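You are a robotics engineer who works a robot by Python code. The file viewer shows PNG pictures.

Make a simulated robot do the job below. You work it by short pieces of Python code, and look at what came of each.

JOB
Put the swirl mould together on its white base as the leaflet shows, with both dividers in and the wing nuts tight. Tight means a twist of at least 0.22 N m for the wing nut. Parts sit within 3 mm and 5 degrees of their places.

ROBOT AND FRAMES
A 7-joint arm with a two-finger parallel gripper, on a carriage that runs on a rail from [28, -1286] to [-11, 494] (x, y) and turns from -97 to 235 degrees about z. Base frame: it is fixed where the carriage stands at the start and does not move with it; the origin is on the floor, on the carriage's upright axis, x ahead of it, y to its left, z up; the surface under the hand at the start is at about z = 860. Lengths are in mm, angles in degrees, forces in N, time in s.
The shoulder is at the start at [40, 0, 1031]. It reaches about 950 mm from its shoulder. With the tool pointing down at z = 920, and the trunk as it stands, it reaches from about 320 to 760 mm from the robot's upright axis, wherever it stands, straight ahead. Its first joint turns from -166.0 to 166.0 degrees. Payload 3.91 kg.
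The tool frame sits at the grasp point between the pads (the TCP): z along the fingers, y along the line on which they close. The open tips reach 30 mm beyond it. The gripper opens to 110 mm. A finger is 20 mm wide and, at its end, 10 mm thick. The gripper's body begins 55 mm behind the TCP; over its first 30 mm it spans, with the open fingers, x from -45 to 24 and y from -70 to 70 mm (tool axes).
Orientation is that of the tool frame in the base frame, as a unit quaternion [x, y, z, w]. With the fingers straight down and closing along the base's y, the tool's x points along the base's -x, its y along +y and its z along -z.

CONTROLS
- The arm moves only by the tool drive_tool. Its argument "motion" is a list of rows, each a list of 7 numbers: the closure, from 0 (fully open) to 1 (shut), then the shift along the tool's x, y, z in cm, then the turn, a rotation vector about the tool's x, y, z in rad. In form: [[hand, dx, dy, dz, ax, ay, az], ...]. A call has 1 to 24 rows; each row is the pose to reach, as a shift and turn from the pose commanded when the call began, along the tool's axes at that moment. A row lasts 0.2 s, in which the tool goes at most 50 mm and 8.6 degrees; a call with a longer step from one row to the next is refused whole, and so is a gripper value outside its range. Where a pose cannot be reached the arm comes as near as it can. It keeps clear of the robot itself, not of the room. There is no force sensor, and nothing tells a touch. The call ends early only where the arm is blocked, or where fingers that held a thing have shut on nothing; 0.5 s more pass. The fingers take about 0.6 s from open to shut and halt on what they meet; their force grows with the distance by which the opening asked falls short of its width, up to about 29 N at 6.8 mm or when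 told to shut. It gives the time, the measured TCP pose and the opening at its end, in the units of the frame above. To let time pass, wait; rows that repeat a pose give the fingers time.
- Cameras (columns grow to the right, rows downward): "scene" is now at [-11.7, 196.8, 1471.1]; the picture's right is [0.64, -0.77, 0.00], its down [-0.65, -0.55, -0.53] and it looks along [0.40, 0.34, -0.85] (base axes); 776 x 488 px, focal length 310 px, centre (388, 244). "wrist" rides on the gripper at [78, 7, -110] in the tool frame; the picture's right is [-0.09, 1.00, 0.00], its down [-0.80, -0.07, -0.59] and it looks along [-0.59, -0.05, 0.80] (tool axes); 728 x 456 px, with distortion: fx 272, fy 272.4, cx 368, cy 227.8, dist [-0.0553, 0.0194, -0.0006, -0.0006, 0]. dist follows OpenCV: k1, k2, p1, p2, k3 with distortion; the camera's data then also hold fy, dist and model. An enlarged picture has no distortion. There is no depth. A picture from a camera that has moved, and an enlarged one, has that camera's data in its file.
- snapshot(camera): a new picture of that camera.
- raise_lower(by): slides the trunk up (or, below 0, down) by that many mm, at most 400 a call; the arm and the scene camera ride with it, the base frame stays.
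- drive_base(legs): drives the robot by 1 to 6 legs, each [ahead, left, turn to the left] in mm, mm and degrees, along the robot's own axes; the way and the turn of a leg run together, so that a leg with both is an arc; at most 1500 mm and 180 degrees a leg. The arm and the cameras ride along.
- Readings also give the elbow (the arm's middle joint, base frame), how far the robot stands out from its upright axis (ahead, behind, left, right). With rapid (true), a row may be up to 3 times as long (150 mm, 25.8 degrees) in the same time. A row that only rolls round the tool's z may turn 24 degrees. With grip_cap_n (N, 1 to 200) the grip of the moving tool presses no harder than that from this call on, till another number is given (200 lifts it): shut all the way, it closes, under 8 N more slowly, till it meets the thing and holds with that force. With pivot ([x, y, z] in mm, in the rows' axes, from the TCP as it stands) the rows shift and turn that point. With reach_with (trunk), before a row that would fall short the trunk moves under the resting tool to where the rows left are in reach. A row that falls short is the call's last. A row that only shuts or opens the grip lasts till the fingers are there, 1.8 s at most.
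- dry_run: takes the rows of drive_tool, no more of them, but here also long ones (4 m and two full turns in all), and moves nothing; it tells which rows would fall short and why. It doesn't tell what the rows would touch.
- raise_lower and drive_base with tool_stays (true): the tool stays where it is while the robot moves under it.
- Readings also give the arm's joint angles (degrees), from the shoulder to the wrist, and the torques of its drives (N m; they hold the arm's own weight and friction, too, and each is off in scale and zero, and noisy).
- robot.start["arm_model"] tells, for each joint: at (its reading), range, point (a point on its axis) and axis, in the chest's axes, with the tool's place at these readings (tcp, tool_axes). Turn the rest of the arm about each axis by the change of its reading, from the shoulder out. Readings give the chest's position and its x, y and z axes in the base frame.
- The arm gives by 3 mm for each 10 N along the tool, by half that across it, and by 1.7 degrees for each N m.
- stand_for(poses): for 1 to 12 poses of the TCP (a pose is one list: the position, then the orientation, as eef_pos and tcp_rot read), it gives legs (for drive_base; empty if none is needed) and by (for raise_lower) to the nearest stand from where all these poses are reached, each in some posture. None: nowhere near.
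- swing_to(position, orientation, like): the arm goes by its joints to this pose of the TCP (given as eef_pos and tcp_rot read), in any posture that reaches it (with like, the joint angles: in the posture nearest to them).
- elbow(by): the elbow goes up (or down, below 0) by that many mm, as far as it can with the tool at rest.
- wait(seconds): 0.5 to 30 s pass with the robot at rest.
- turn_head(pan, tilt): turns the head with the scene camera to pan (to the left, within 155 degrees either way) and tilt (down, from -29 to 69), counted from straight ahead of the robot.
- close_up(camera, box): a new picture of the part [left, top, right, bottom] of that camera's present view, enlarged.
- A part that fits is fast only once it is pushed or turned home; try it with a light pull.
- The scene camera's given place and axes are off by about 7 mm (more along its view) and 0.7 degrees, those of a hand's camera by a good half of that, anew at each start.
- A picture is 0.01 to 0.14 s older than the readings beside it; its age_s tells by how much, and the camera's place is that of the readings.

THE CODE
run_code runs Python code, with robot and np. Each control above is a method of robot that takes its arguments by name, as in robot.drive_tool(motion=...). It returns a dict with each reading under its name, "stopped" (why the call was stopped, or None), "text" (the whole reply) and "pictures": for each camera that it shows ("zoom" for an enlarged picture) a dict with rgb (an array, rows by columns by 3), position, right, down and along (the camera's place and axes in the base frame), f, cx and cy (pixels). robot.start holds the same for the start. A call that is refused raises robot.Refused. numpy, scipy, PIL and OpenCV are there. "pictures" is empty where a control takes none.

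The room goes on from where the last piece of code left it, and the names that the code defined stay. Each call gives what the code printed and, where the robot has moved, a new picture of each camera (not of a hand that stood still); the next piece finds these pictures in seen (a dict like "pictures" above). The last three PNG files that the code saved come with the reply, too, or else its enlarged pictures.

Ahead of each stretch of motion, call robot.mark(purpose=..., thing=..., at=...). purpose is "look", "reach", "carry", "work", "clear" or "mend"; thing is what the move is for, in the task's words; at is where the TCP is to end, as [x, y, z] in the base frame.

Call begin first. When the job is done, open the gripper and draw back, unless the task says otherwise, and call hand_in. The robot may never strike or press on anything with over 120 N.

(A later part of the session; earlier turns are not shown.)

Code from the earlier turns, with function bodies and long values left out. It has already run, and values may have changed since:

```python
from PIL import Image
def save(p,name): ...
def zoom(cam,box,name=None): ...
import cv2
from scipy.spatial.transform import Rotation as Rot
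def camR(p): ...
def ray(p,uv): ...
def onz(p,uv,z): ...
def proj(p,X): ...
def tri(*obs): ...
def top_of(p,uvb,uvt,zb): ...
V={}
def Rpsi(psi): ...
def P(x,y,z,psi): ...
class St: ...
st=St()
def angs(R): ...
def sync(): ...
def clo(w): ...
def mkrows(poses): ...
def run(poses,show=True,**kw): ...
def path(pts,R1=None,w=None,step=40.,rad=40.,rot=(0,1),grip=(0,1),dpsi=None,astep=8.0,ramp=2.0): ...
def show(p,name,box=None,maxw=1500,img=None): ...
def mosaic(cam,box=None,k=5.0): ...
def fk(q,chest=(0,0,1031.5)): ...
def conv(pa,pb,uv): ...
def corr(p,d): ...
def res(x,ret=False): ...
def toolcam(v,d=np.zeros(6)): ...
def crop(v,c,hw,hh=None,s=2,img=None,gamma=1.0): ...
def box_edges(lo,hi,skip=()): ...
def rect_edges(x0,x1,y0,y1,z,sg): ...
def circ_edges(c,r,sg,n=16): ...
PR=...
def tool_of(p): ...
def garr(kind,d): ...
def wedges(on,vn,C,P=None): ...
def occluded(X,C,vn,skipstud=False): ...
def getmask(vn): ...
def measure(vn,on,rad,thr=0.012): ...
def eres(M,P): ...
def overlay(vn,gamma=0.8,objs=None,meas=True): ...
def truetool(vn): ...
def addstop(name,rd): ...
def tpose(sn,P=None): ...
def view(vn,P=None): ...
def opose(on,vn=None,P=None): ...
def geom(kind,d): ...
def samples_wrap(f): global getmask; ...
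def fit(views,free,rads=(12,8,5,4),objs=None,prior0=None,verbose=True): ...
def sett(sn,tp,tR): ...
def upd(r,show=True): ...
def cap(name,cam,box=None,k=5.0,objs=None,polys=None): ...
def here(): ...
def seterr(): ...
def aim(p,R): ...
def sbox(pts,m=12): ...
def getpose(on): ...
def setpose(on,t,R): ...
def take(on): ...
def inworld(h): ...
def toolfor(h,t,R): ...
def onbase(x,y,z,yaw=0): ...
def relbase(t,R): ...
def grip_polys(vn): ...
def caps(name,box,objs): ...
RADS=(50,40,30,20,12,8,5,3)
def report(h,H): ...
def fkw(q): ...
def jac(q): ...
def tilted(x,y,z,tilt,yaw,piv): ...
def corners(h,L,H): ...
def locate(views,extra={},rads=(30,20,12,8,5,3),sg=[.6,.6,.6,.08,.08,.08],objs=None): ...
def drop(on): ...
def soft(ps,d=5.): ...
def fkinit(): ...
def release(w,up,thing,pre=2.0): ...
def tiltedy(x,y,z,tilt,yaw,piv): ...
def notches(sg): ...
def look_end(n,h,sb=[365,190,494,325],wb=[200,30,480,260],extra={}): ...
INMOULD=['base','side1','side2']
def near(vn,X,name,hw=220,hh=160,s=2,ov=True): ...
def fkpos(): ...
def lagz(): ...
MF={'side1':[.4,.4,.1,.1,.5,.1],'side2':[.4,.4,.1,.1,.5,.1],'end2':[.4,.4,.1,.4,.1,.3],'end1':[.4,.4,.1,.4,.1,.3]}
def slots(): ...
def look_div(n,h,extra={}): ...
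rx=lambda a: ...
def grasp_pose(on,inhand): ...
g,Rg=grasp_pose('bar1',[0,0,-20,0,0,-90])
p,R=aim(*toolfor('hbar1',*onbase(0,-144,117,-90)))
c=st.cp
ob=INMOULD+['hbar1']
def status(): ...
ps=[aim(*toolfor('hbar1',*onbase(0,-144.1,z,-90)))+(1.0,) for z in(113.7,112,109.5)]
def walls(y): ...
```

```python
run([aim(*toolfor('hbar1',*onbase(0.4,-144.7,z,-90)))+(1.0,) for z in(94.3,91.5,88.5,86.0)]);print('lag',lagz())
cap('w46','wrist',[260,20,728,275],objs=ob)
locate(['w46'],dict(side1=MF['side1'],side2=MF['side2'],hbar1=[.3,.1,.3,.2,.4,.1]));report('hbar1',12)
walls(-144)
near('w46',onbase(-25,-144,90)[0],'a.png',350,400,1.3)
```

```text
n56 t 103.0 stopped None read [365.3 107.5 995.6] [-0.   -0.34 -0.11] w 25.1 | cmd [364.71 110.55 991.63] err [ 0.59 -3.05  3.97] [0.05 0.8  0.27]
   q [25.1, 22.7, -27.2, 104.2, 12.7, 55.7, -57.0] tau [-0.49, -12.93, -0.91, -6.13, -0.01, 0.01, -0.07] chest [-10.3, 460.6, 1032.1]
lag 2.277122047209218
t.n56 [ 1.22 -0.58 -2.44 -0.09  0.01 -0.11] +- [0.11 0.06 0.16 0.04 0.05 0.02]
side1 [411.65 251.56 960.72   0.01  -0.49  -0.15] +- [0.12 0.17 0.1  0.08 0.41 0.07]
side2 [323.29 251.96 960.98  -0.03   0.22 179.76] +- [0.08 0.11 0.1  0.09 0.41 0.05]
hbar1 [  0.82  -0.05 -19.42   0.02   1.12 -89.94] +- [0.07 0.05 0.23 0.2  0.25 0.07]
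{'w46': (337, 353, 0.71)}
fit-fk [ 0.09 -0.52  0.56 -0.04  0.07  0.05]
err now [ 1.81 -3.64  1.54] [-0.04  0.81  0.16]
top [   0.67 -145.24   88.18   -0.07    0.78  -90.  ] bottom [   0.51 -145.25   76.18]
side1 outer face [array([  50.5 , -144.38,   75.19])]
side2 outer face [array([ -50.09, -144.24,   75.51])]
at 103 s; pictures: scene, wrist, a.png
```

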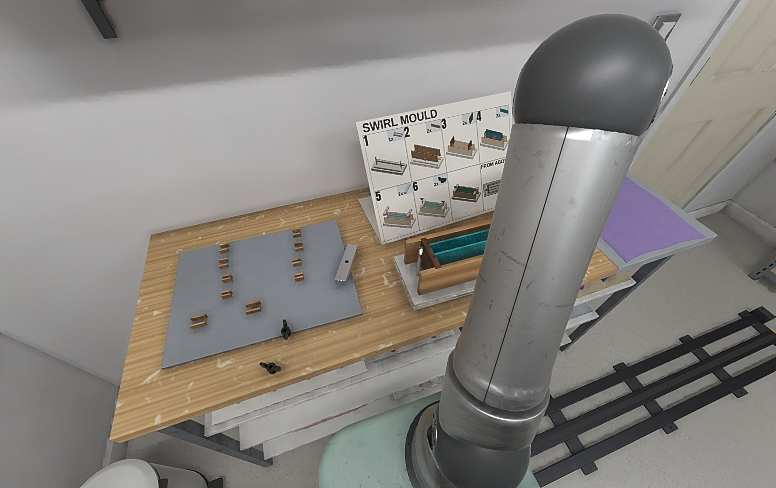

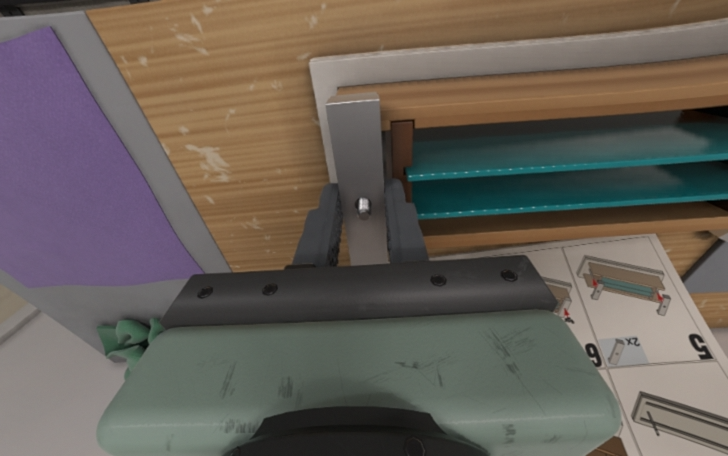

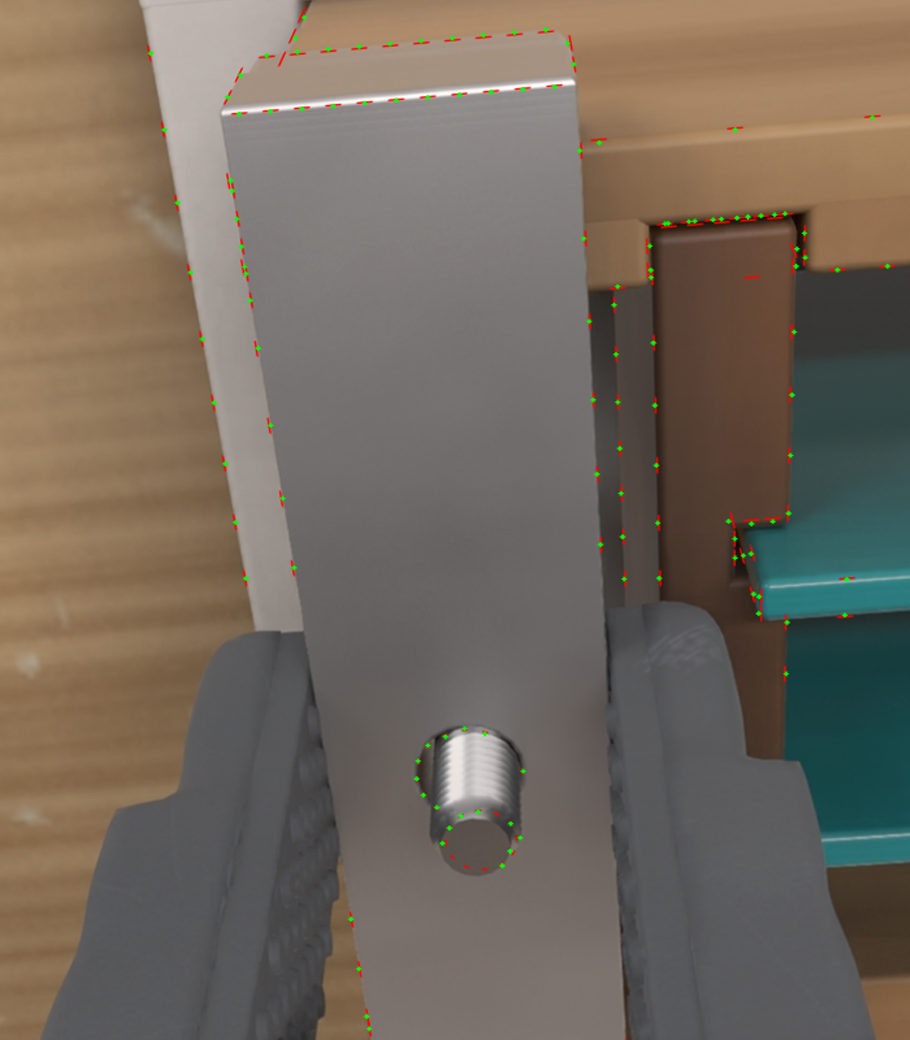

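```python
drop('bar1');INMOULD.append('bar1');setpose('bar1',*onbase(0.5,-145,87.5,-90))
release(31,48,'first clamp bar',2)
cap('w47','wrist',[260,20,728,275],objs=list(INMOULD))
caps('s47',[380,205,509,320],list(INMOULD))
MF['bar1']=[.6,.6,1,.3,.6,1]
locate(['w47','s47'],dict(MF,**{'D.base':[.1,.1,0,0,0,.5,.1,.5,.1]}),rads=RADS);status()
show(V['w47'],'a.png',img=overlay('w47'),maxw=1500)
g,Rg=grasp_pose('bar2',[0,0,-19.5,0,0,90]);print(g,angs(Rg))
st.ep=np.array([1.2,-1.8,1.3]);st.eR=Rot.from_rotvec([0.0,0.5,0.1],degrees=True)
p,R=aim(g+Rg.apply([0,0,-30]),Rg)
robot.mark(purpose='reach',thing='second clamp bar',at=[float(x) for x in g])
ps=path([(440,480,1042),(p[0]+2,p[1]-2,990),p],R,w=44,rad=50,rot=(0.0,0.85),step=46,ramp=1.5)
assert all(a[2]>1030 or a[1]>450 for a,b,_ in ps)
run(ps)
cap('w48','wrist',[60,0,500,275],objs=['bar2','base','side1','side2','end2'])
caps('s48',[310,215,450,320],['bar2'])
locate(['w48','s48'],{'bar2':[.3,.3,.2,.3,.3,.3]},rads=RADS)
show(V['w48'],'b.png',img=overlay('w48'),maxw=1200)
```

```text
n57 t 104.3 stopped None read [ 366.4  107.2 1040.3] [-0.23 -0.8  -0.12] w 31.3 | cmd [ 364.71  110.55 1039.63] err [ 1.69 -3.35  0.67] [-0.18  0.34  0.27]
   q [24.4, 19.3, -27.9, 100.8, 10.7, 61.7, -55.3] tau [-0.59, -14.6, -0.49, -6.55, -0.13, 0.11, -0.08] chest [-10.1, 460.4, 1032.0]
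t.n57 [ 0.12 -0.39 -0.61 -0.02 -0.15 -0.1 ] +- [0.16 0.14 0.2  0.05 0.06 0.03]
v.s47 [-0.28 -0.06  0.23  0.01 -0.   -0.01] +- [0.38 0.38 0.46 0.03 0.03 0.04]
side1 [411.94 251.59 960.73  -0.01  -0.69  -0.16] +- [0.12 0.14 0.09 0.07 0.34 0.06]
side2 [323.68 252.16 960.97  -0.04  -0.07 179.79] +- [0.1  0.13 0.1  0.08 0.2  0.04]
end2 [367.91 371.51 960.81   0.37  -0.17  89.67] +- [0.14 0.17 0.09 0.05 0.1  0.23]
end1 [366.5  131.39 961.06  -0.03  -0.18 -90.3 ] +- [0.14 0.12 0.1  0.05 0.1  0.15]
div1 [381.3  252.04 970.79  -0.06  -0.48  -0.25] +- [0.15 0.29 0.23 0.12 0.23 0.07]
div2 [354.01 251.82 970.66  -0.23   2.57  -0.25] +- [0.19 0.18 0.41 0.2  0.1  0.07]
bar1 [368.03 107.09 973.56   0.03   0.48 -90.02] +- [0.16 0.12 0.42 0.28 0.28 0.09]
D.base [359.29 138.2   44.06  12.7  320.69 144.3    3.79 100.46   3.03] +- [0.1  0.09 0.14 0.09 0.27 0.07]
{'w47': (439, 448, 0.49), 's47': (181, 183, 0.35)}
fit-fk [ 0.01 -0.75  0.41 -0.05 -0.16  0.08]
err now [ 1.8  -3.74  0.06] [-0.2   0.19  0.17]
side1 [44.72 -0.35 75.16 -0.01 -0.69  0.02]
side2 [-43.54  -0.04  75.41  -0.04  -0.07 179.96]
end2 [  0.33 119.44  75.25   0.37  -0.17  89.84]
end1 [  -0.36 -120.68   75.49   -0.03   -0.18  -90.13]
div1 [14.08  0.01 85.22 -0.06 -0.48 -0.08]
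div2 [-13.21  -0.29  85.1   -0.24   2.56  -0.07]
bar1 [   1.25 -144.98   88.      0.03    0.48  -89.85]
a.png scale 0.6153 box None full (1327, 2438, 3)
[459.46 541.73 902.69] [  2.18   3.39 -27.79]
n58 t 107.5 stopped None read [458.9 539.6 931.7] [  2.39   3.42 -27.87] w 44.4 | cmd [460.03 542.39 931.31] err [-1.13 -2.79  0.39] [0.2  0.54 0.03]
   q [-16.2, 21.4, -8.9, 115.5, 8.3, 46.6, 30.2] tau [-0.03, -14.61, 0.53, -5.36, 0.07, 0.1, -0.14] chest [-10.2, 460.6, 1032.1]
t.n58 [ 0.95  0.53 -0.76  0.02 -0.04  0.09] +- [0.15 0.19 0.21 0.06 0.06 0.05]
v.s48 [-0.38 -0.09  0.33  0.03 -0.02 -0.  ] +- [0.41 0.41 0.5  0.03 0.03 0.05]
bar2 [459.21 542.49 883.17   2.26   3.51  62.41] +- [0.15 0.17 0.17 0.26 0.2  0.09]
{'w48': (146, 154, 0.3), 's48': (50, 51, 0.16)}
fit-fk [0.6  0.35 0.13 0.05 0.   0.2 ]
err now [-0.18 -2.26 -0.38] [0.22 0.5  0.12]
b.png scale 0.5217 box None full (1430, 2300, 3)
at 108 s; pictures: scene, wrist, a.png, b.png
```

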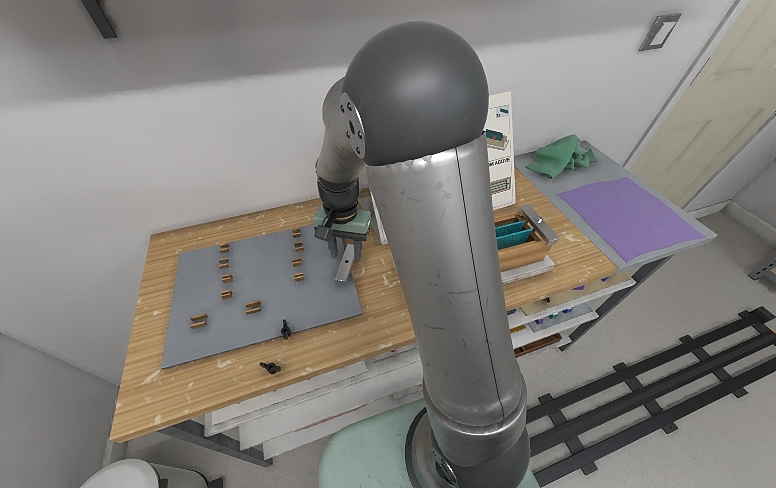

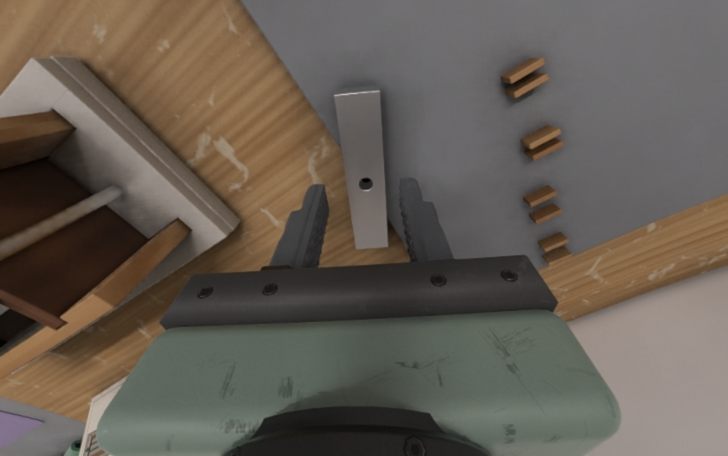

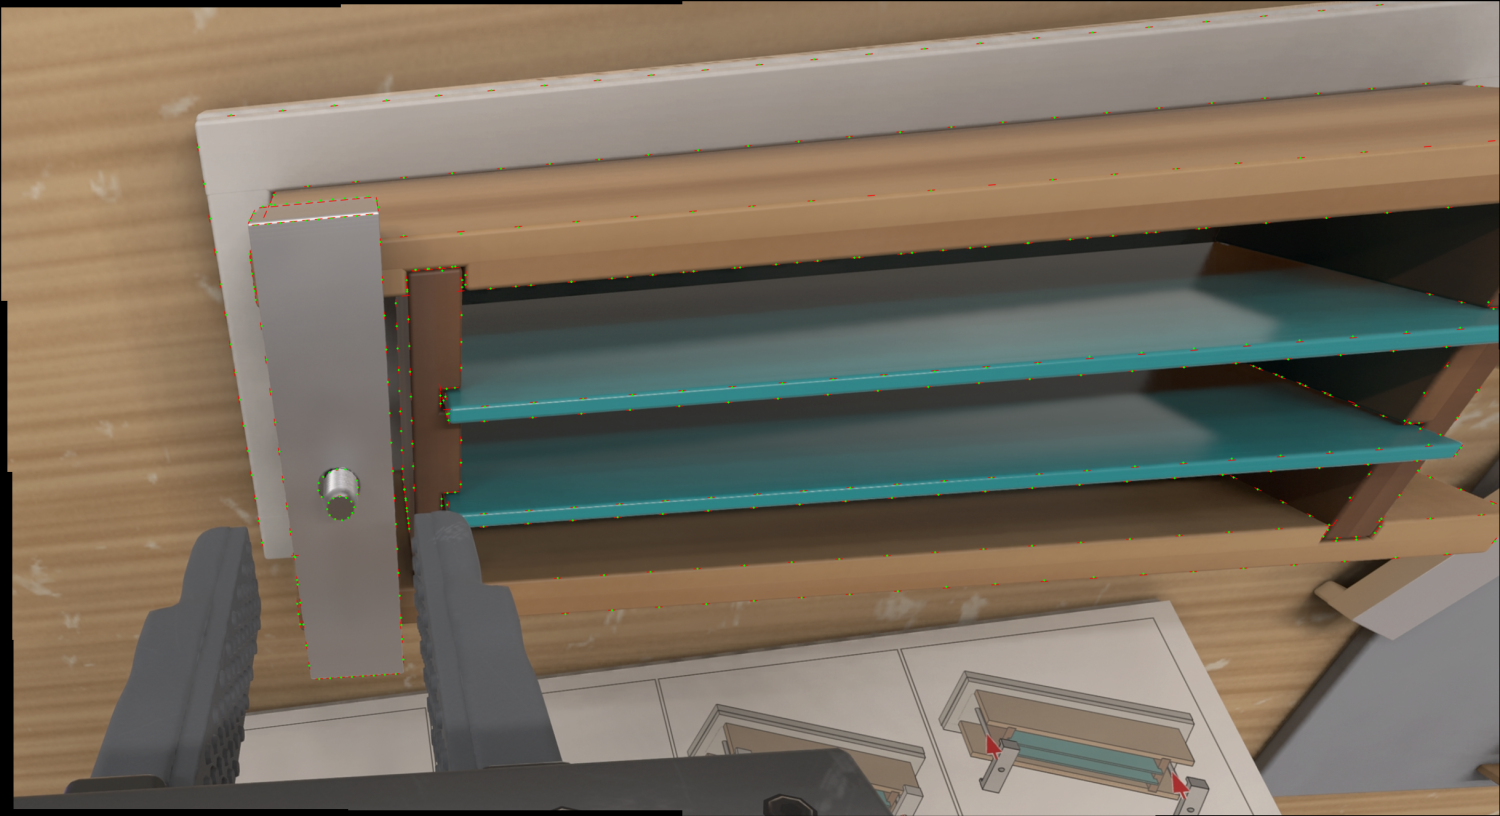

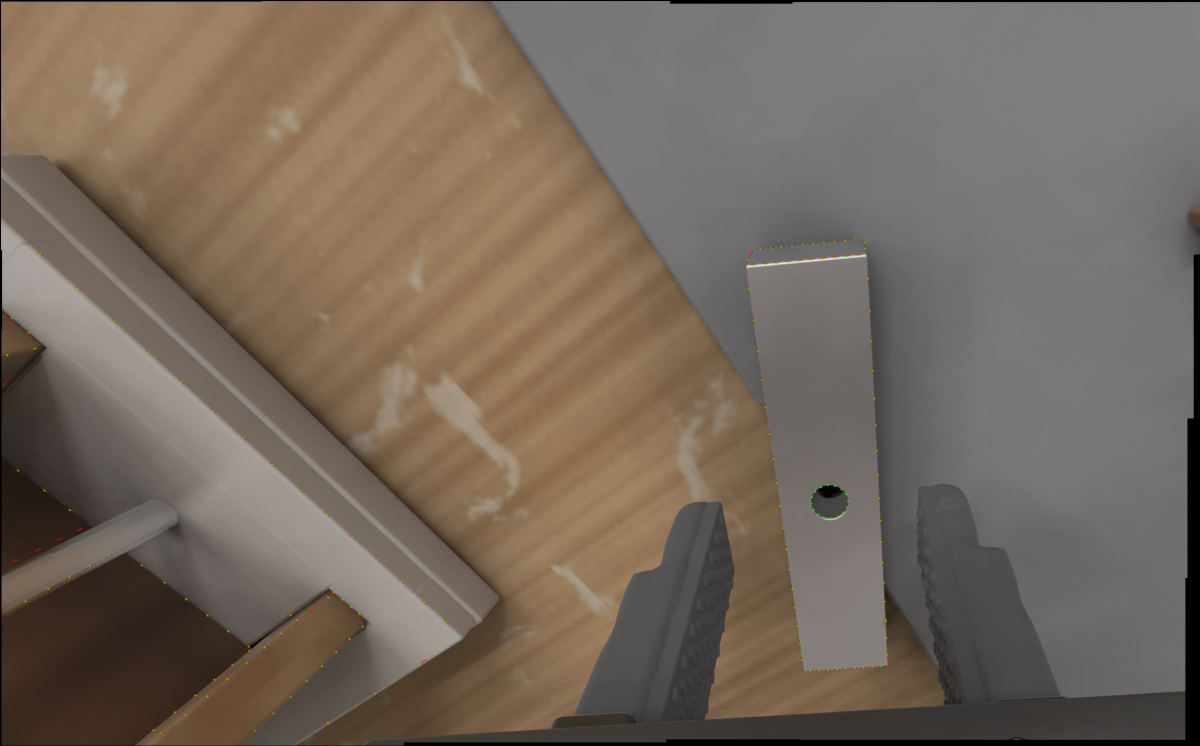

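```python
PR['div2'][4]=0;MF['div2'][4]=MF['div1'][4]=0.02
g,Rg=grasp_pose('bar2',[0,0,-19.5,0,0,90])
st.ep=np.array([0.6,-2.0,0.0])
p,R=aim(g,Rg)
run(soft(path([p],R,step=20,rot=(0,0.6),w=38),4)+[(p,R,1.0)])
cap('w49','wrist',[60,0,500,275],objs=['bar2','base','side1','side2','end2'])
locate(['w49'],{'bar2':[1,1,.3,.5,.5,.5]},rads=RADS)
take('bar2');assert 24<st.w<27 and abs(PR['hbar2'][0])<3 and abs(PR['hbar2'][2]+19.5)<1.5
PR['hbar2'][[1,3,5]]=[0.0,0.0,90.04]
st.ep=np.array([1.9,-1.9,0.0]);st.eR=Rot.from_rotvec([0.05,0.55,0.1],degrees=True)
p,R=aim(*toolfor('hbar2',*onbase(0,144,117,90)))
c=st.cp
ps=soft(path([(c[0],c[1],1005),(420,478,1054),(p[0],p[1],1054),p],R,rad=25,rot=(0.12,0.85),step=42,ramp=1.5))
for a,b,_ in ps: print(a,angs(b))
assert all(a[2]>1030 or a[1]<400 or a[1]>480 for a,b,_ in ps)
robot.mark(purpose='carry',thing='second clamp bar',at=[367,396,992])
run(ps)
ob=INMOULD+['hbar2']
cap('w50','wrist',[30,20,500,275],objs=ob)
caps('s50',[365,205,494,320],ob)
locate(['w50','s50'],dict(MF,hbar2=[.3,.1,.3,.2,.4,.1]),rads=RADS);report('hbar2',12);walls(144)
show(V['w50'],'a.png',img=overlay('w50'),maxw=1500);show(V['s50'],'b.png',img=overlay('s50'))
```

```text
n59 t 109.0 stopped None read [459.3 542.4 905. ] [  2.39   3.42 -27.87] w 25.2 | cmd [459.81 543.72 902.62] err [-0.51 -1.32  2.38] [ 0.33  0.43 -0.16]
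   q [-17.7, 24.6, -10.6, 116.4, 10.6, 42.9, 28.2] tau [-0.18, -14.96, -0.13, -5.23, -0.03, 0.1, -0.09] chest [-10.2, 460.6, 1032.3]
t.n59 [ 1.71 -0.89 -1.86  0.02 -0.03  0.01] +- [0.18 0.31 0.27 0.07 0.07 0.07]
bar2 [459.87 542.3  883.05   2.62   4.33  62.24] +- [0.19 0.3  0.25 0.43 0.35 0.11]
{'w49': (93, 101, 0.67)}
fit-fk [ 1.2   0.56  0.48  0.04 -0.06  0.12]
err now [ 1.2  -2.21  0.52] [ 0.34  0.4  -0.15]
hbar2 [  0.07  -0.02 -20.14  -0.24   0.92  90.12]
[459.81 543.72 921.69] [  2.05   3.   -27.69]
[459.81 543.72 959.84] [  1.77   2.64 -25.15]
[457.69 540.22 997.36] [  1.29   1.93 -20.45]
[ 444.06  517.72 1024.37] [  0.87   1.18 -15.76]
[ 427.22  490.02 1044.46] [  0.51   0.41 -11.07]
[ 407.08  459.16 1053.44] [ 0.22 -0.4  -6.39]
[ 385.61  427.63 1054.  ] [-0.   -1.22 -1.72]
[ 366.92  400.24 1041.42] [-0.06 -1.47 -0.31]
[ 365.77  398.57 1027.64] [-0.06 -1.47 -0.31]
[ 365.36  397.97 1022.7 ] [-0.06 -1.47 -0.31]
n60 t 111.4 stopped None read [ 367.2  395.2 1022.5] [-0.   -0.92 -0.34] w 25.2 | cmd [ 365.36  397.97 1022.7 ] err [ 1.84 -2.77 -0.2 ] [ 0.05  0.56 -0.03]
   q [-7.3, -1.4, -18.5, 128.0, -0.3, 52.4, -10.3] tau [-0.65, -8.0, 1.16, -6.75, -0.1, 0.1, -0.05] chest [-10.2, 460.6, 1032.3]
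t.n60 [ 0.99 -0.01 -0.17 -0.05 -0.09  0.07] +- [0.14 0.16 0.23 0.05 0.05 0.03]
v.s50 [-0.32 -0.16  0.23  0.01 -0.01 -0.02] +- [0.38 0.38 0.47 0.03 0.03 0.04]
side1 [411.95 251.67 960.73  -0.02  -0.74  -0.14] +- [0.13 0.22 0.1  0.08 0.37 0.06]
side2 [323.82 252.21 960.96  -0.07  -0.1  179.82] +- [0.1  0.16 0.1  0.08 0.37 0.05]
end2 [367.64 371.64 960.81   0.36  -0.18  89.62] +- [0.14 0.18 0.1  0.05 0.1  0.24]
end1 [366.87 131.71 961.04  -0.03  -0.18 -90.3 ] +- [0.15 0.3  0.1  0.05 0.09 0.28]
div1 [381.28 251.92 970.89  -0.1   -0.48  -0.29] +- [0.16 0.35 0.24 0.12 0.02 0.07]
div2 [354.34 252.15 970.29  -0.06  -0.    -0.18] +- [0.13 0.24 0.32 0.14 0.02 0.05]
bar1 [368.06 107.13 973.4    0.02   0.41 -90.16] +- [0.37 0.53 0.48 0.3  0.47 0.79]
hbar2 [  0.13  -0.03 -20.29  -0.01   1.27  90.06] +- [0.07 0.05 0.18 0.19 0.22 0.07]
{'w50': (371, 411, 0.36), 's50': (167, 171, 0.38)}
fit-fk [ 1.   -0.6   0.58 -0.1  -0.11  0.08]
err now [ 2.82 -2.78 -0.37] [0.01 0.47 0.04]
top [  1.02 143.07 116.49  -0.05   0.26  89.96] bottom [  0.97 143.06 104.49]
side1 outer face [array([ 50.66, 143.74,  75.19])]
side2 outer face [array([-49.38, 144.01,  75.2 ])]
a.png scale 0.6125 box None full (1325, 2449, 3)
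b.png scale 1 box None full (690, 775, 3)
at 111 s; pictures: scene, wrist, a.png, b.png
```

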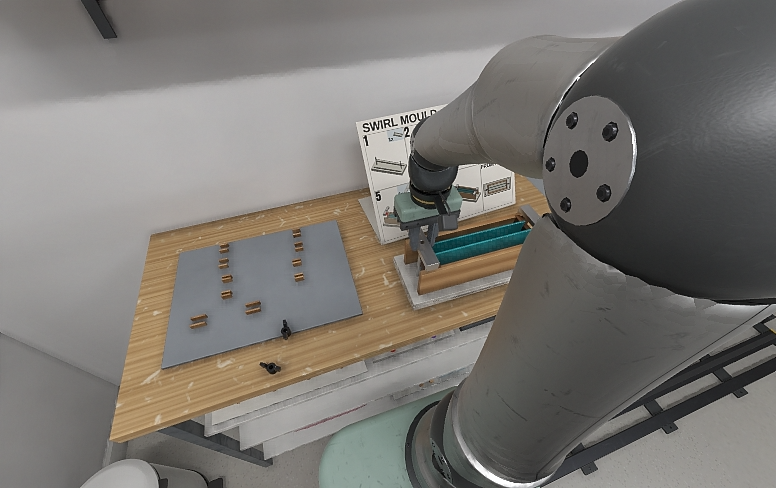

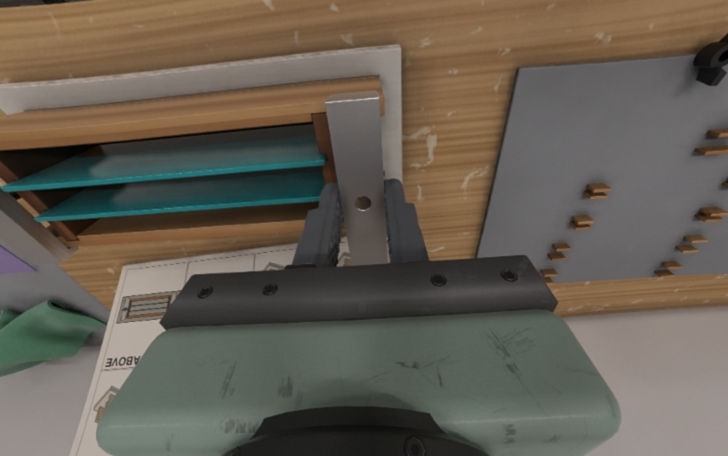

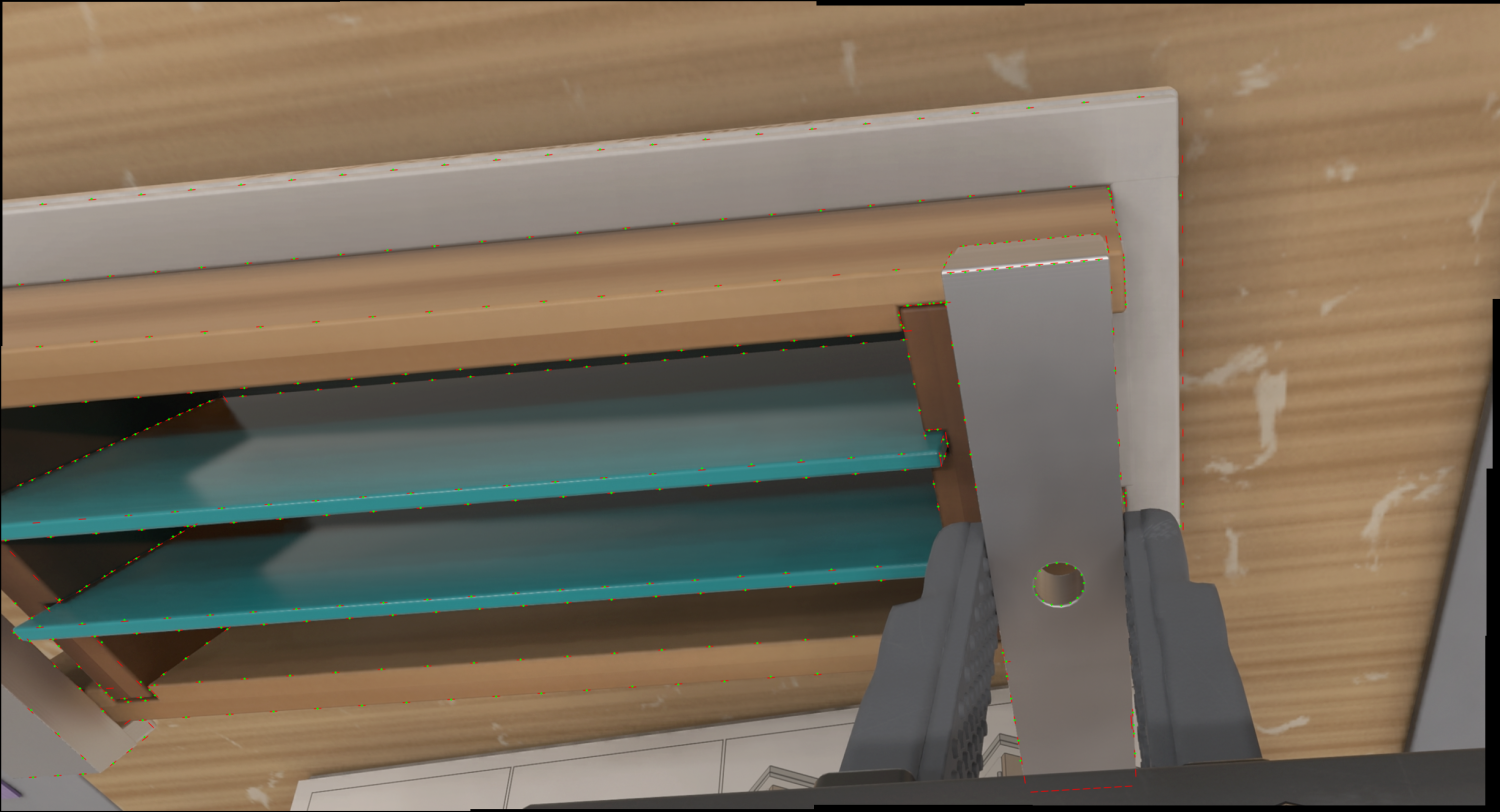

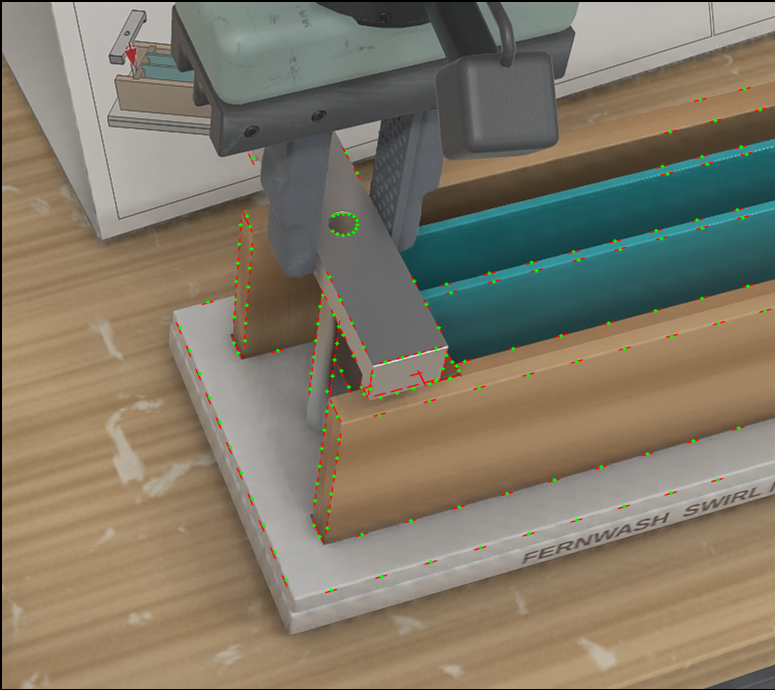

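```python
PR['D.bar'][5]=9;PR['D.base'][5]=144.0;PR['D.base'][7]=100.2
locate(['w50','s50'],dict(hbar2=[.3,.1,.3,.2,.8,.1],**{'D.bar':[.3,.1,.3,.1,.3,2]}),rads=(12,8,5,3));report('hbar2',12)
ps=[aim(*toolfor('hbar2',*onbase(0.2,143.9,z,90)))+(1.0,) for z in(114.5,112,109.5)]
run(ps);print('lag',lagz())
if lagz()<2:
    run([aim(*toolfor('hbar2',*onbase(0.3,143.9,z,90)))+(1.0,) for z in(104,98.5)])
cap('w51','wrist',[100,20,480,275],objs=ob)
caps('s51',[365,205,494,320],ob)
locate(['w51','s51'],dict(side1=MF['side1'],side2=MF['side2'],hbar2=[.3,.1,.3,.2,.4,.1]));report('hbar2',12);walls(144)
near('w51',onbase(-20,144,95)[0],'a.png',350,400,1.3);show(V['s51'],'b.png',img=overlay('s51'))
```

```text
t.n60 [0.5  0.22 0.75 0.08 0.05 0.18] +- [0.1  0.09 0.17 0.04 0.04 0.02]
v.s50 [-0.33 -0.18  0.21  0.01 -0.01 -0.01] +- [0.37 0.37 0.46 0.03 0.03 0.04]
hbar2 [  0.25  -0.06 -20.47  -0.05   0.94  90.09] +- [0.12 0.05 0.2  0.19 0.22 0.06]
D.bar [115.52  26.15  12.24   4.86   6.93   7.38] +- [0.19 0.07 0.16 0.06 0.26 0.32]
{'w50': (380, 401, 0.68), 's50': (168, 173, 0.38)}
fit-fk [ 0.51 -0.36  1.5   0.03  0.03  0.19]
err now [ 2.34 -2.55  0.55] [0.13 0.61 0.15]
top [  0.61 143.33 117.23   0.03   0.07  90.1 ] bottom [  0.59 143.33 105.23]
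n61 t 112.4 stopped None read [ 366.1  396.9 1015.3] [-0.   -0.92 -0.34] w 25.2 | cmd [ 364.93  398.56 1014.97] err [ 1.17 -1.66  0.33] [0.08 0.63 0.07]
   q [-7.3, -0.8, -18.4, 128.8, 0.0, 50.9, -10.4] tau [-0.29, -7.45, 0.84, -6.98, -0.02, 0.04, -0.1] chest [-10.1, 460.6, 1032.3]
lag -0.8460411360053968
n62 t 113.0 stopped None read [ 365.7  398.5 1004.3] [-0.12 -1.03 -0.23] w 25.2 | cmd [ 365.03  398.56 1003.97] err [ 0.67 -0.06  0.33] [-0.03  0.52  0.18]
   q [-7.2, 0.0, -18.4, 129.9, 0.2, 49.0, -10.7] tau [-0.35, -7.41, 0.97, -5.31, 0.17, 0.47, -0.17] chest [-10.0, 460.5, 1032.3]
t.n62 [ 1.27 -1.69 -0.18  0.06 -0.05 -0.02] +- [0.13 0.08 0.19 0.06 0.06 0.04]
v.s51 [-0.34 -0.02  0.3   0.01 -0.01 -0.02] +- [0.38 0.37 0.46 0.03 0.03 0.04]
side1 [411.85 251.58 960.72  -0.02  -0.82  -0.14] +- [0.14 0.18 0.1  0.09 0.42 0.08]
side2 [323.72 252.2  960.96  -0.07  -0.09 179.83] +- [0.11 0.09 0.1  0.08 0.38 0.06]
hbar2 [  0.26  -0.07 -20.51  -0.08   0.95  90.09] +- [0.06 0.04 0.18 0.19 0.18 0.06]
{'w51': (286, 306, 0.43), 's51': (157, 158, 0.37)}
fit-fk [ 0.97 -0.51  0.36 -0.02 -0.03  0.02]
err now [ 1.94 -1.74  0.15] [0.03 0.47 0.16]
top [ -0.04 144.66  98.06  -0.13  -0.13  90.02] bottom [ -0.01 144.63  86.06]
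side1 outer face [array([ 50.55, 143.65,  75.19])]
side2 outer face [array([-49.51, 143.99,  75.22])]
b.png scale 1 box None full (690, 775, 3)
at 113 s; pictures: scene, wrist, a.png, b.png
```

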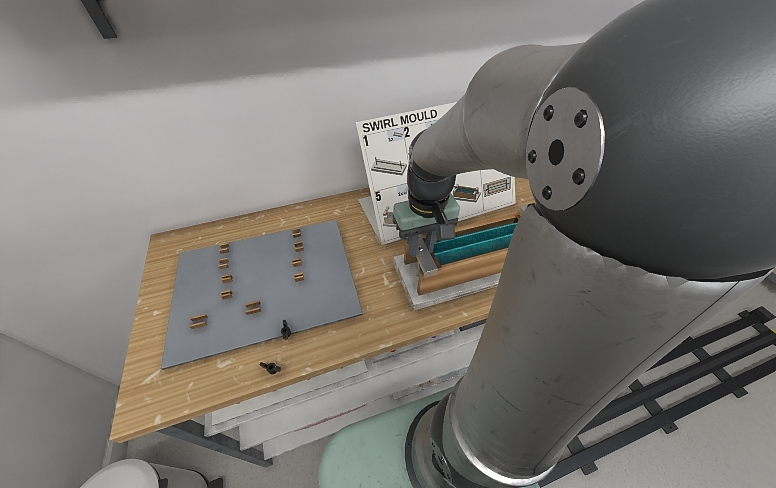

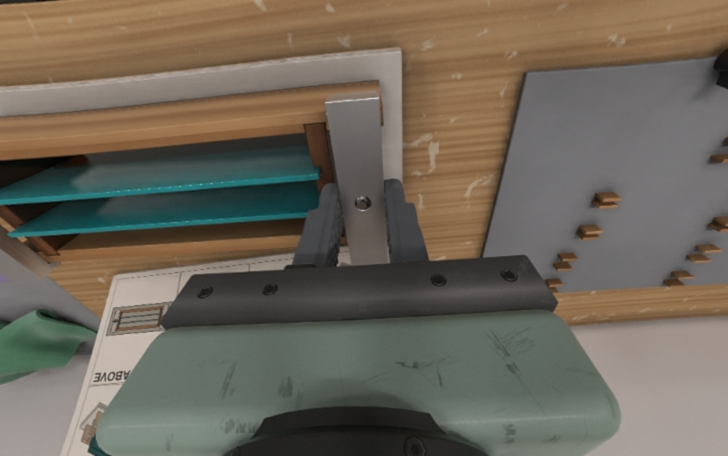

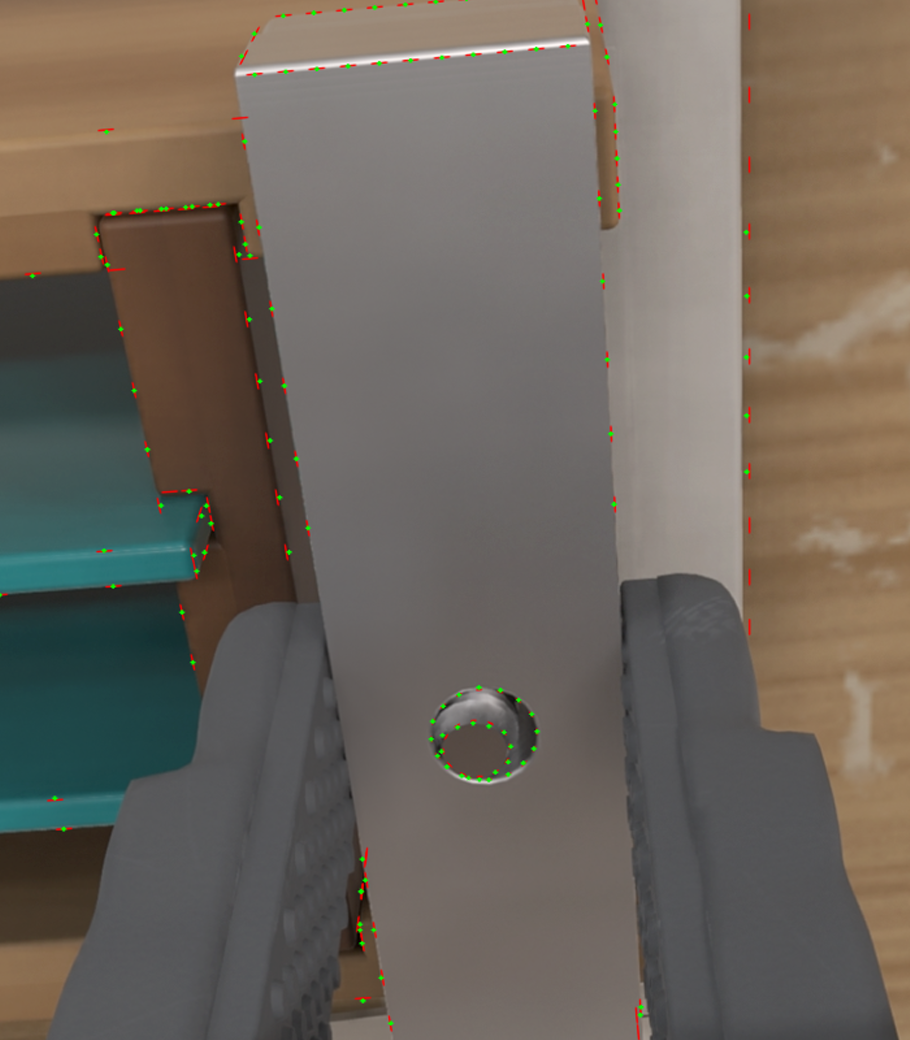

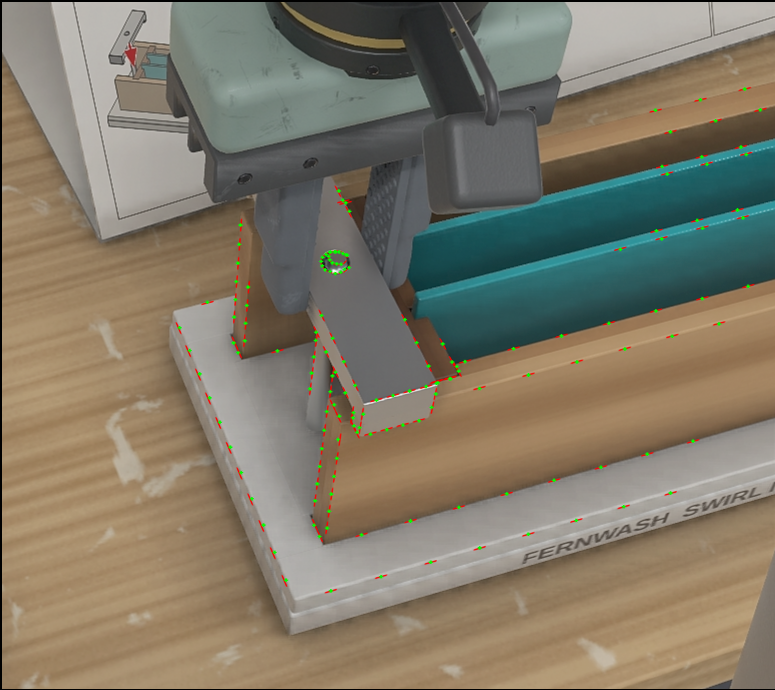

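```python
run([aim(*toolfor('hbar2',*onbase(0.5,144.2,z,90)))+(1.0,) for z in(95.5,92,88.5,86.0)]);print('lag',lagz())
cap('w52','wrist',[100,20,480,275],objs=ob)
caps('s52',[365,205,494,320],ob)
locate(['w52','s52'],dict(side1=MF['side1'],side2=MF['side2'],hbar2=[.3,.1,.3,.2,.4,.1]));report('hbar2',12);walls(144)
show(V['s52'],'b.png',img=overlay('s52'))
caps('s52b',[230,305,359,386],['nutA','nutB'])
tiles=[];ORG={}
for on in('nutA','nutB'):
    row=[]
    for vn in('w29','w36','w3','s0','s52b'):
        q=view(vn);X=PR[on][:3]+[0,0,2];sc=q['f']/((X-q['position'])@camR(q)[:,2]);hw=int(sc*34);s=190/hw
        o,org=crop(V[vn],proj(q,X)[0],hw,hw,s,None,0.55);row.append(cv2.resize(o,(380,380)));ORG[on,vn]=(org,380/(2*hw))
    tiles.append(np.hstack(row))
Image.fromarray(np.vstack(tiles)).save('a.png')
```

```text
n63 t 114.0 stopped None read [366.1 396.7 994.7] [ 0.11 -0.8  -0.34] w 25.2 | cmd [365.61 398.05 991.91] err [ 0.49 -1.35  2.79] [0.07 0.62 0.09]
   q [-6.9, 1.3, -18.6, 130.5, 0.9, 47.3, -11.7] tau [-1.1, -6.62, 1.27, -4.57, 0.23, 0.14, -0.06] chest [-10.3, 460.5, 1032.4]
lag 1.8842154324445346
t.n63 [ 0.82 -1.53 -1.24 -0.06 -0.19  0.11] +- [0.13 0.07 0.19 0.06 0.06 0.04]
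v.s52 [-0.39 -0.01  0.35  0.01 -0.02 -0.02] +- [0.38 0.38 0.47 0.03 0.03 0.04]
side1 [411.62 251.63 960.71  -0.02  -0.91  -0.15] +- [0.14 0.16 0.1  0.09 0.42 0.08]
side2 [323.57 252.3  960.95  -0.07  -0.13 179.85] +- [0.11 0.09 0.1  0.08 0.37 0.06]
hbar2 [  0.27  -0.08 -20.54  -0.1    1.01  90.08] +- [0.06 0.05 0.21 0.19 0.18 0.06]
{'w52': (255, 290, 0.51), 's52': (143, 143, 0.37)}
fit-fk [ 0.11 -0.56  0.11 -0.02 -0.05  0.01]
err now [ 1.31 -2.89  1.55] [0.01 0.43 0.2 ]
top [ -0.11 143.03  87.36  -0.04   0.02  90.02] bottom [ -0.11 143.02  75.36]
side1 outer face [array([ 50.34, 143.7 ,  75.2 ])]
side2 outer face [array([-49.71, 144.1 ,  75.2 ])]
b.png scale 1 box None full (690, 775, 3)
at 114 s; pictures: scene, wrist, b.png, a.png
```

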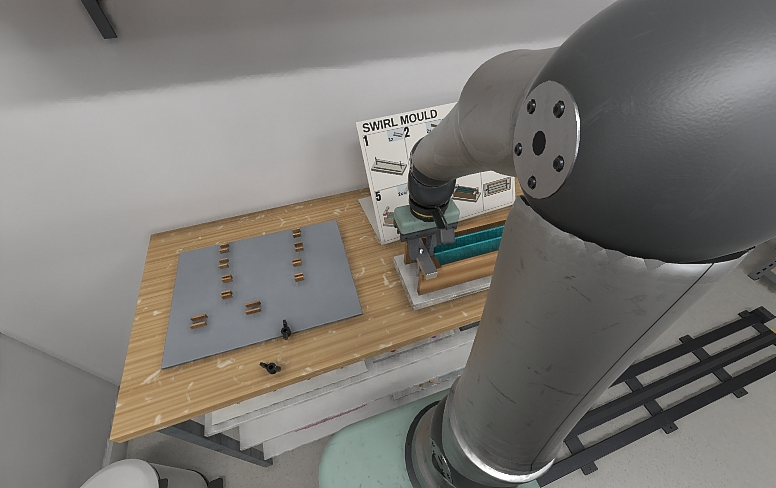

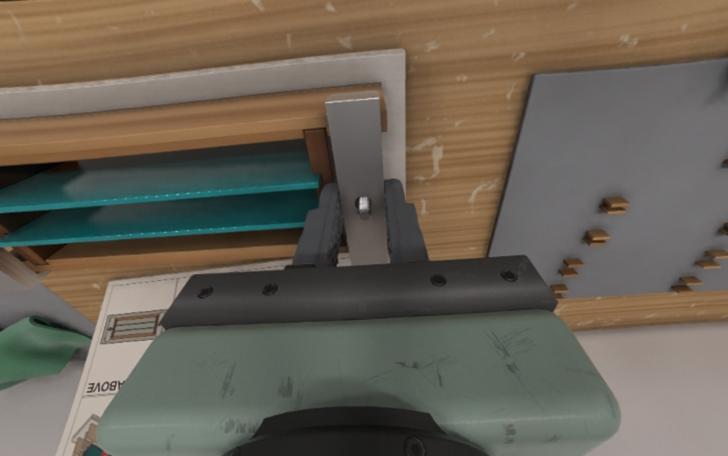

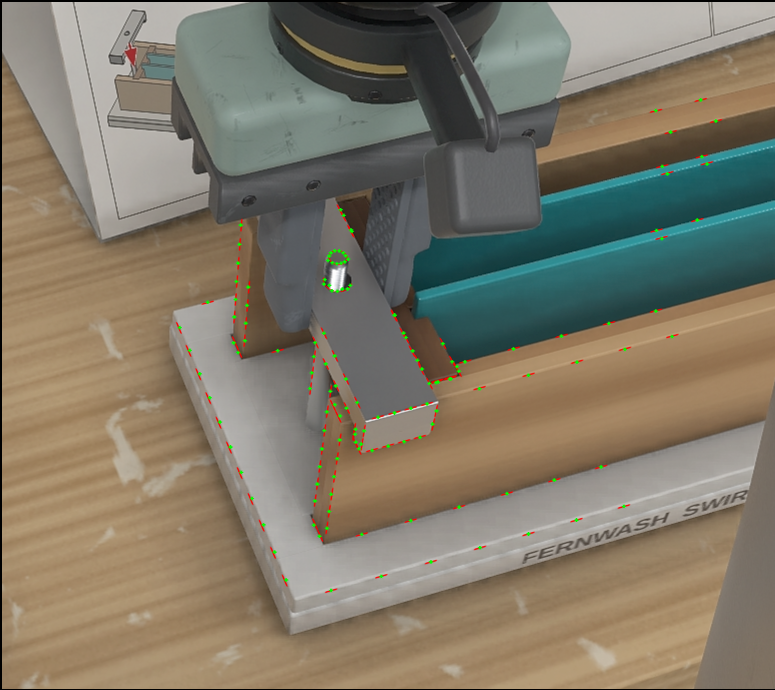

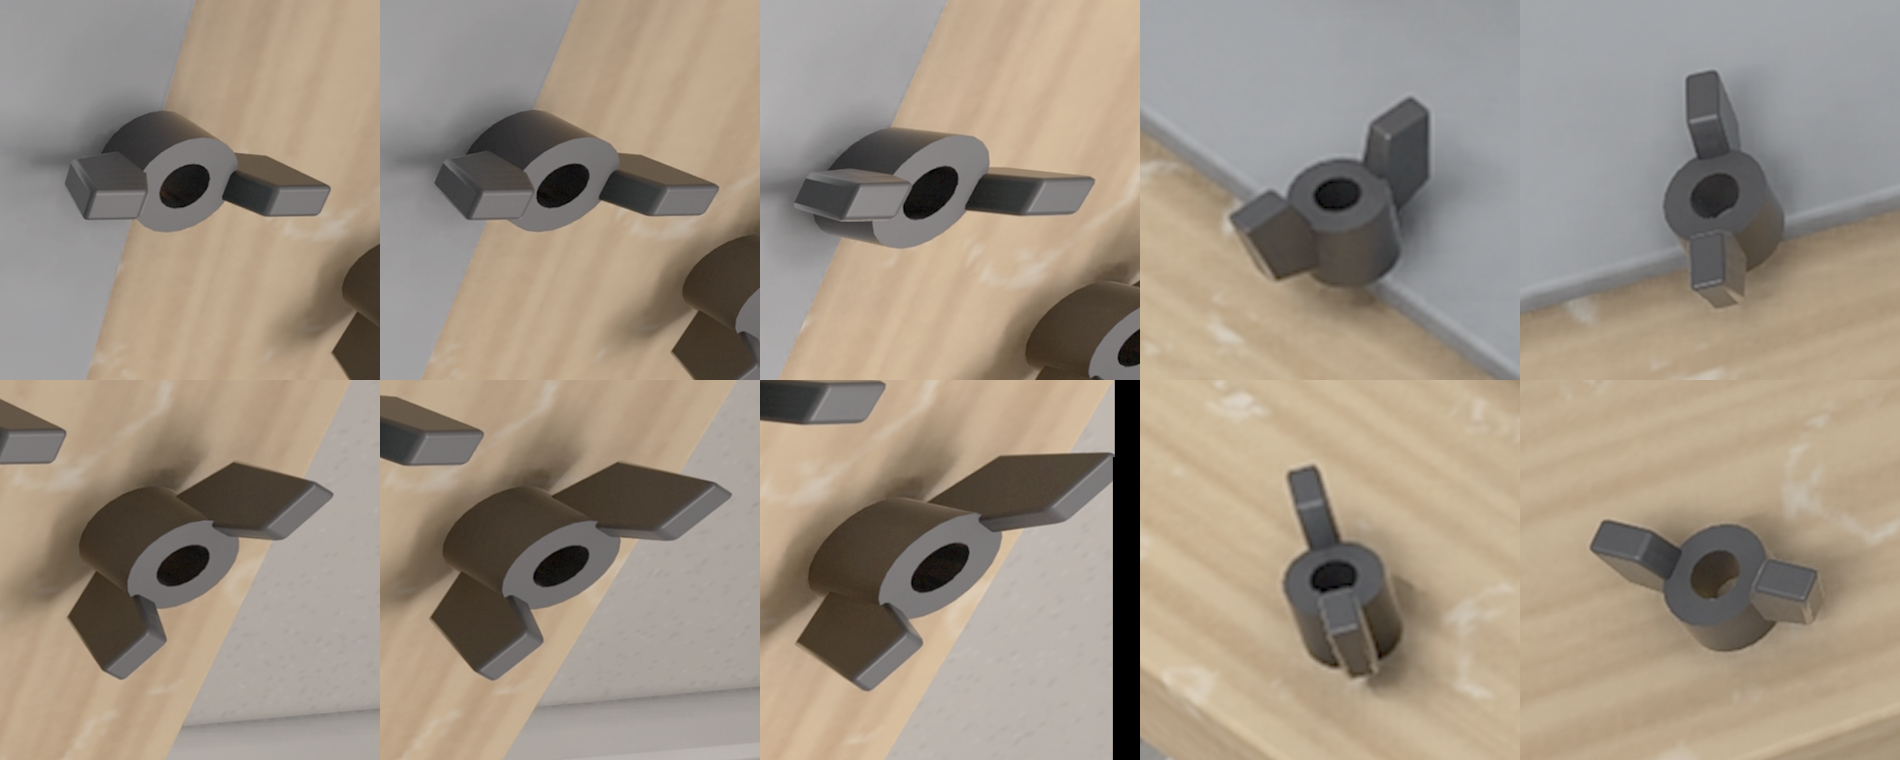

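```python
def tuv(on,vn,u,v):
    org,s=ORG[on,vn];return (org[0]+(u%380)/s,org[1]+(v%380)/s)
def wingdir(on,a,b):
    z=PR[on][2]+9;A=onz(view('s52b'),tuv(on,'s52b',*a),z);B=onz(view('s52b'),tuv(on,'s52b',*b),z);d=A-B;print(on,A,B,(A+B)/2,np.degrees(np.arctan2(d[1],d[0])));return np.degrees(np.arctan2(d[1],d[0]))
yB=wingdir('nutB',(1617,538),(1791,582));yA=wingdir('nutA',(1702,97),(1709,265))
u=np.array([np.cos(np.radians(yB)),np.sin(np.radians(yB)),0]);n=np.array([u[1],-u[0],0])
for vn,pts in(('w29',[(178,497),(235,463),(316,482),(262,532),(212,522),(101,572),(68,619),(104,671),(147,631),(130,597)]),('w3',[(932,500),(1000,457),(1098,455),(1040,517),(980,514),(830,595),(796,643),(852,684),(903,637),(882,604)])):
    for uv in pts:
        o,d=ray(view(vn),tuv('nutB',vn,*uv));c=PR['nutB'][:3];X=o+d*((c+n*2.6-o)@n)/(d@n)-c;print(vn,round(X@u,1),round(X[2],1))
```

```text
nutB [271.17 748.92 882.51] [253.91 720.22 882.51] [262.54 734.57 882.51] 58.97791286917071
nutA [341.03 698.58 890.5 ] [308.58 700.57 890.5 ] [324.8  699.57 890.5 ] -3.5203016170788946
w29 -8.5 -9.4
w29 -17.4 -6.4
w29 -20.6 7.7
w29 -10.7 8.1
w29 -8.0 -0.3
w29 8.3 -8.8
w29 17.8 -6.0
w29 20.6 8.2
w29 11.3 7.8
w29 8.7 -0.1
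w3 -9.1 -9.6
w3 -17.4 -6.5
w3 -20.0 6.4
w3 -9.8 8.0
w3 -8.5 -0.5
w3 9.0 -9.3
w3 17.9 -6.4
w3 21.3 8.5
w3 12.2 8.1
w3 8.2 -0.1
at 114 s; pictures: none, as the robot has not moved
```

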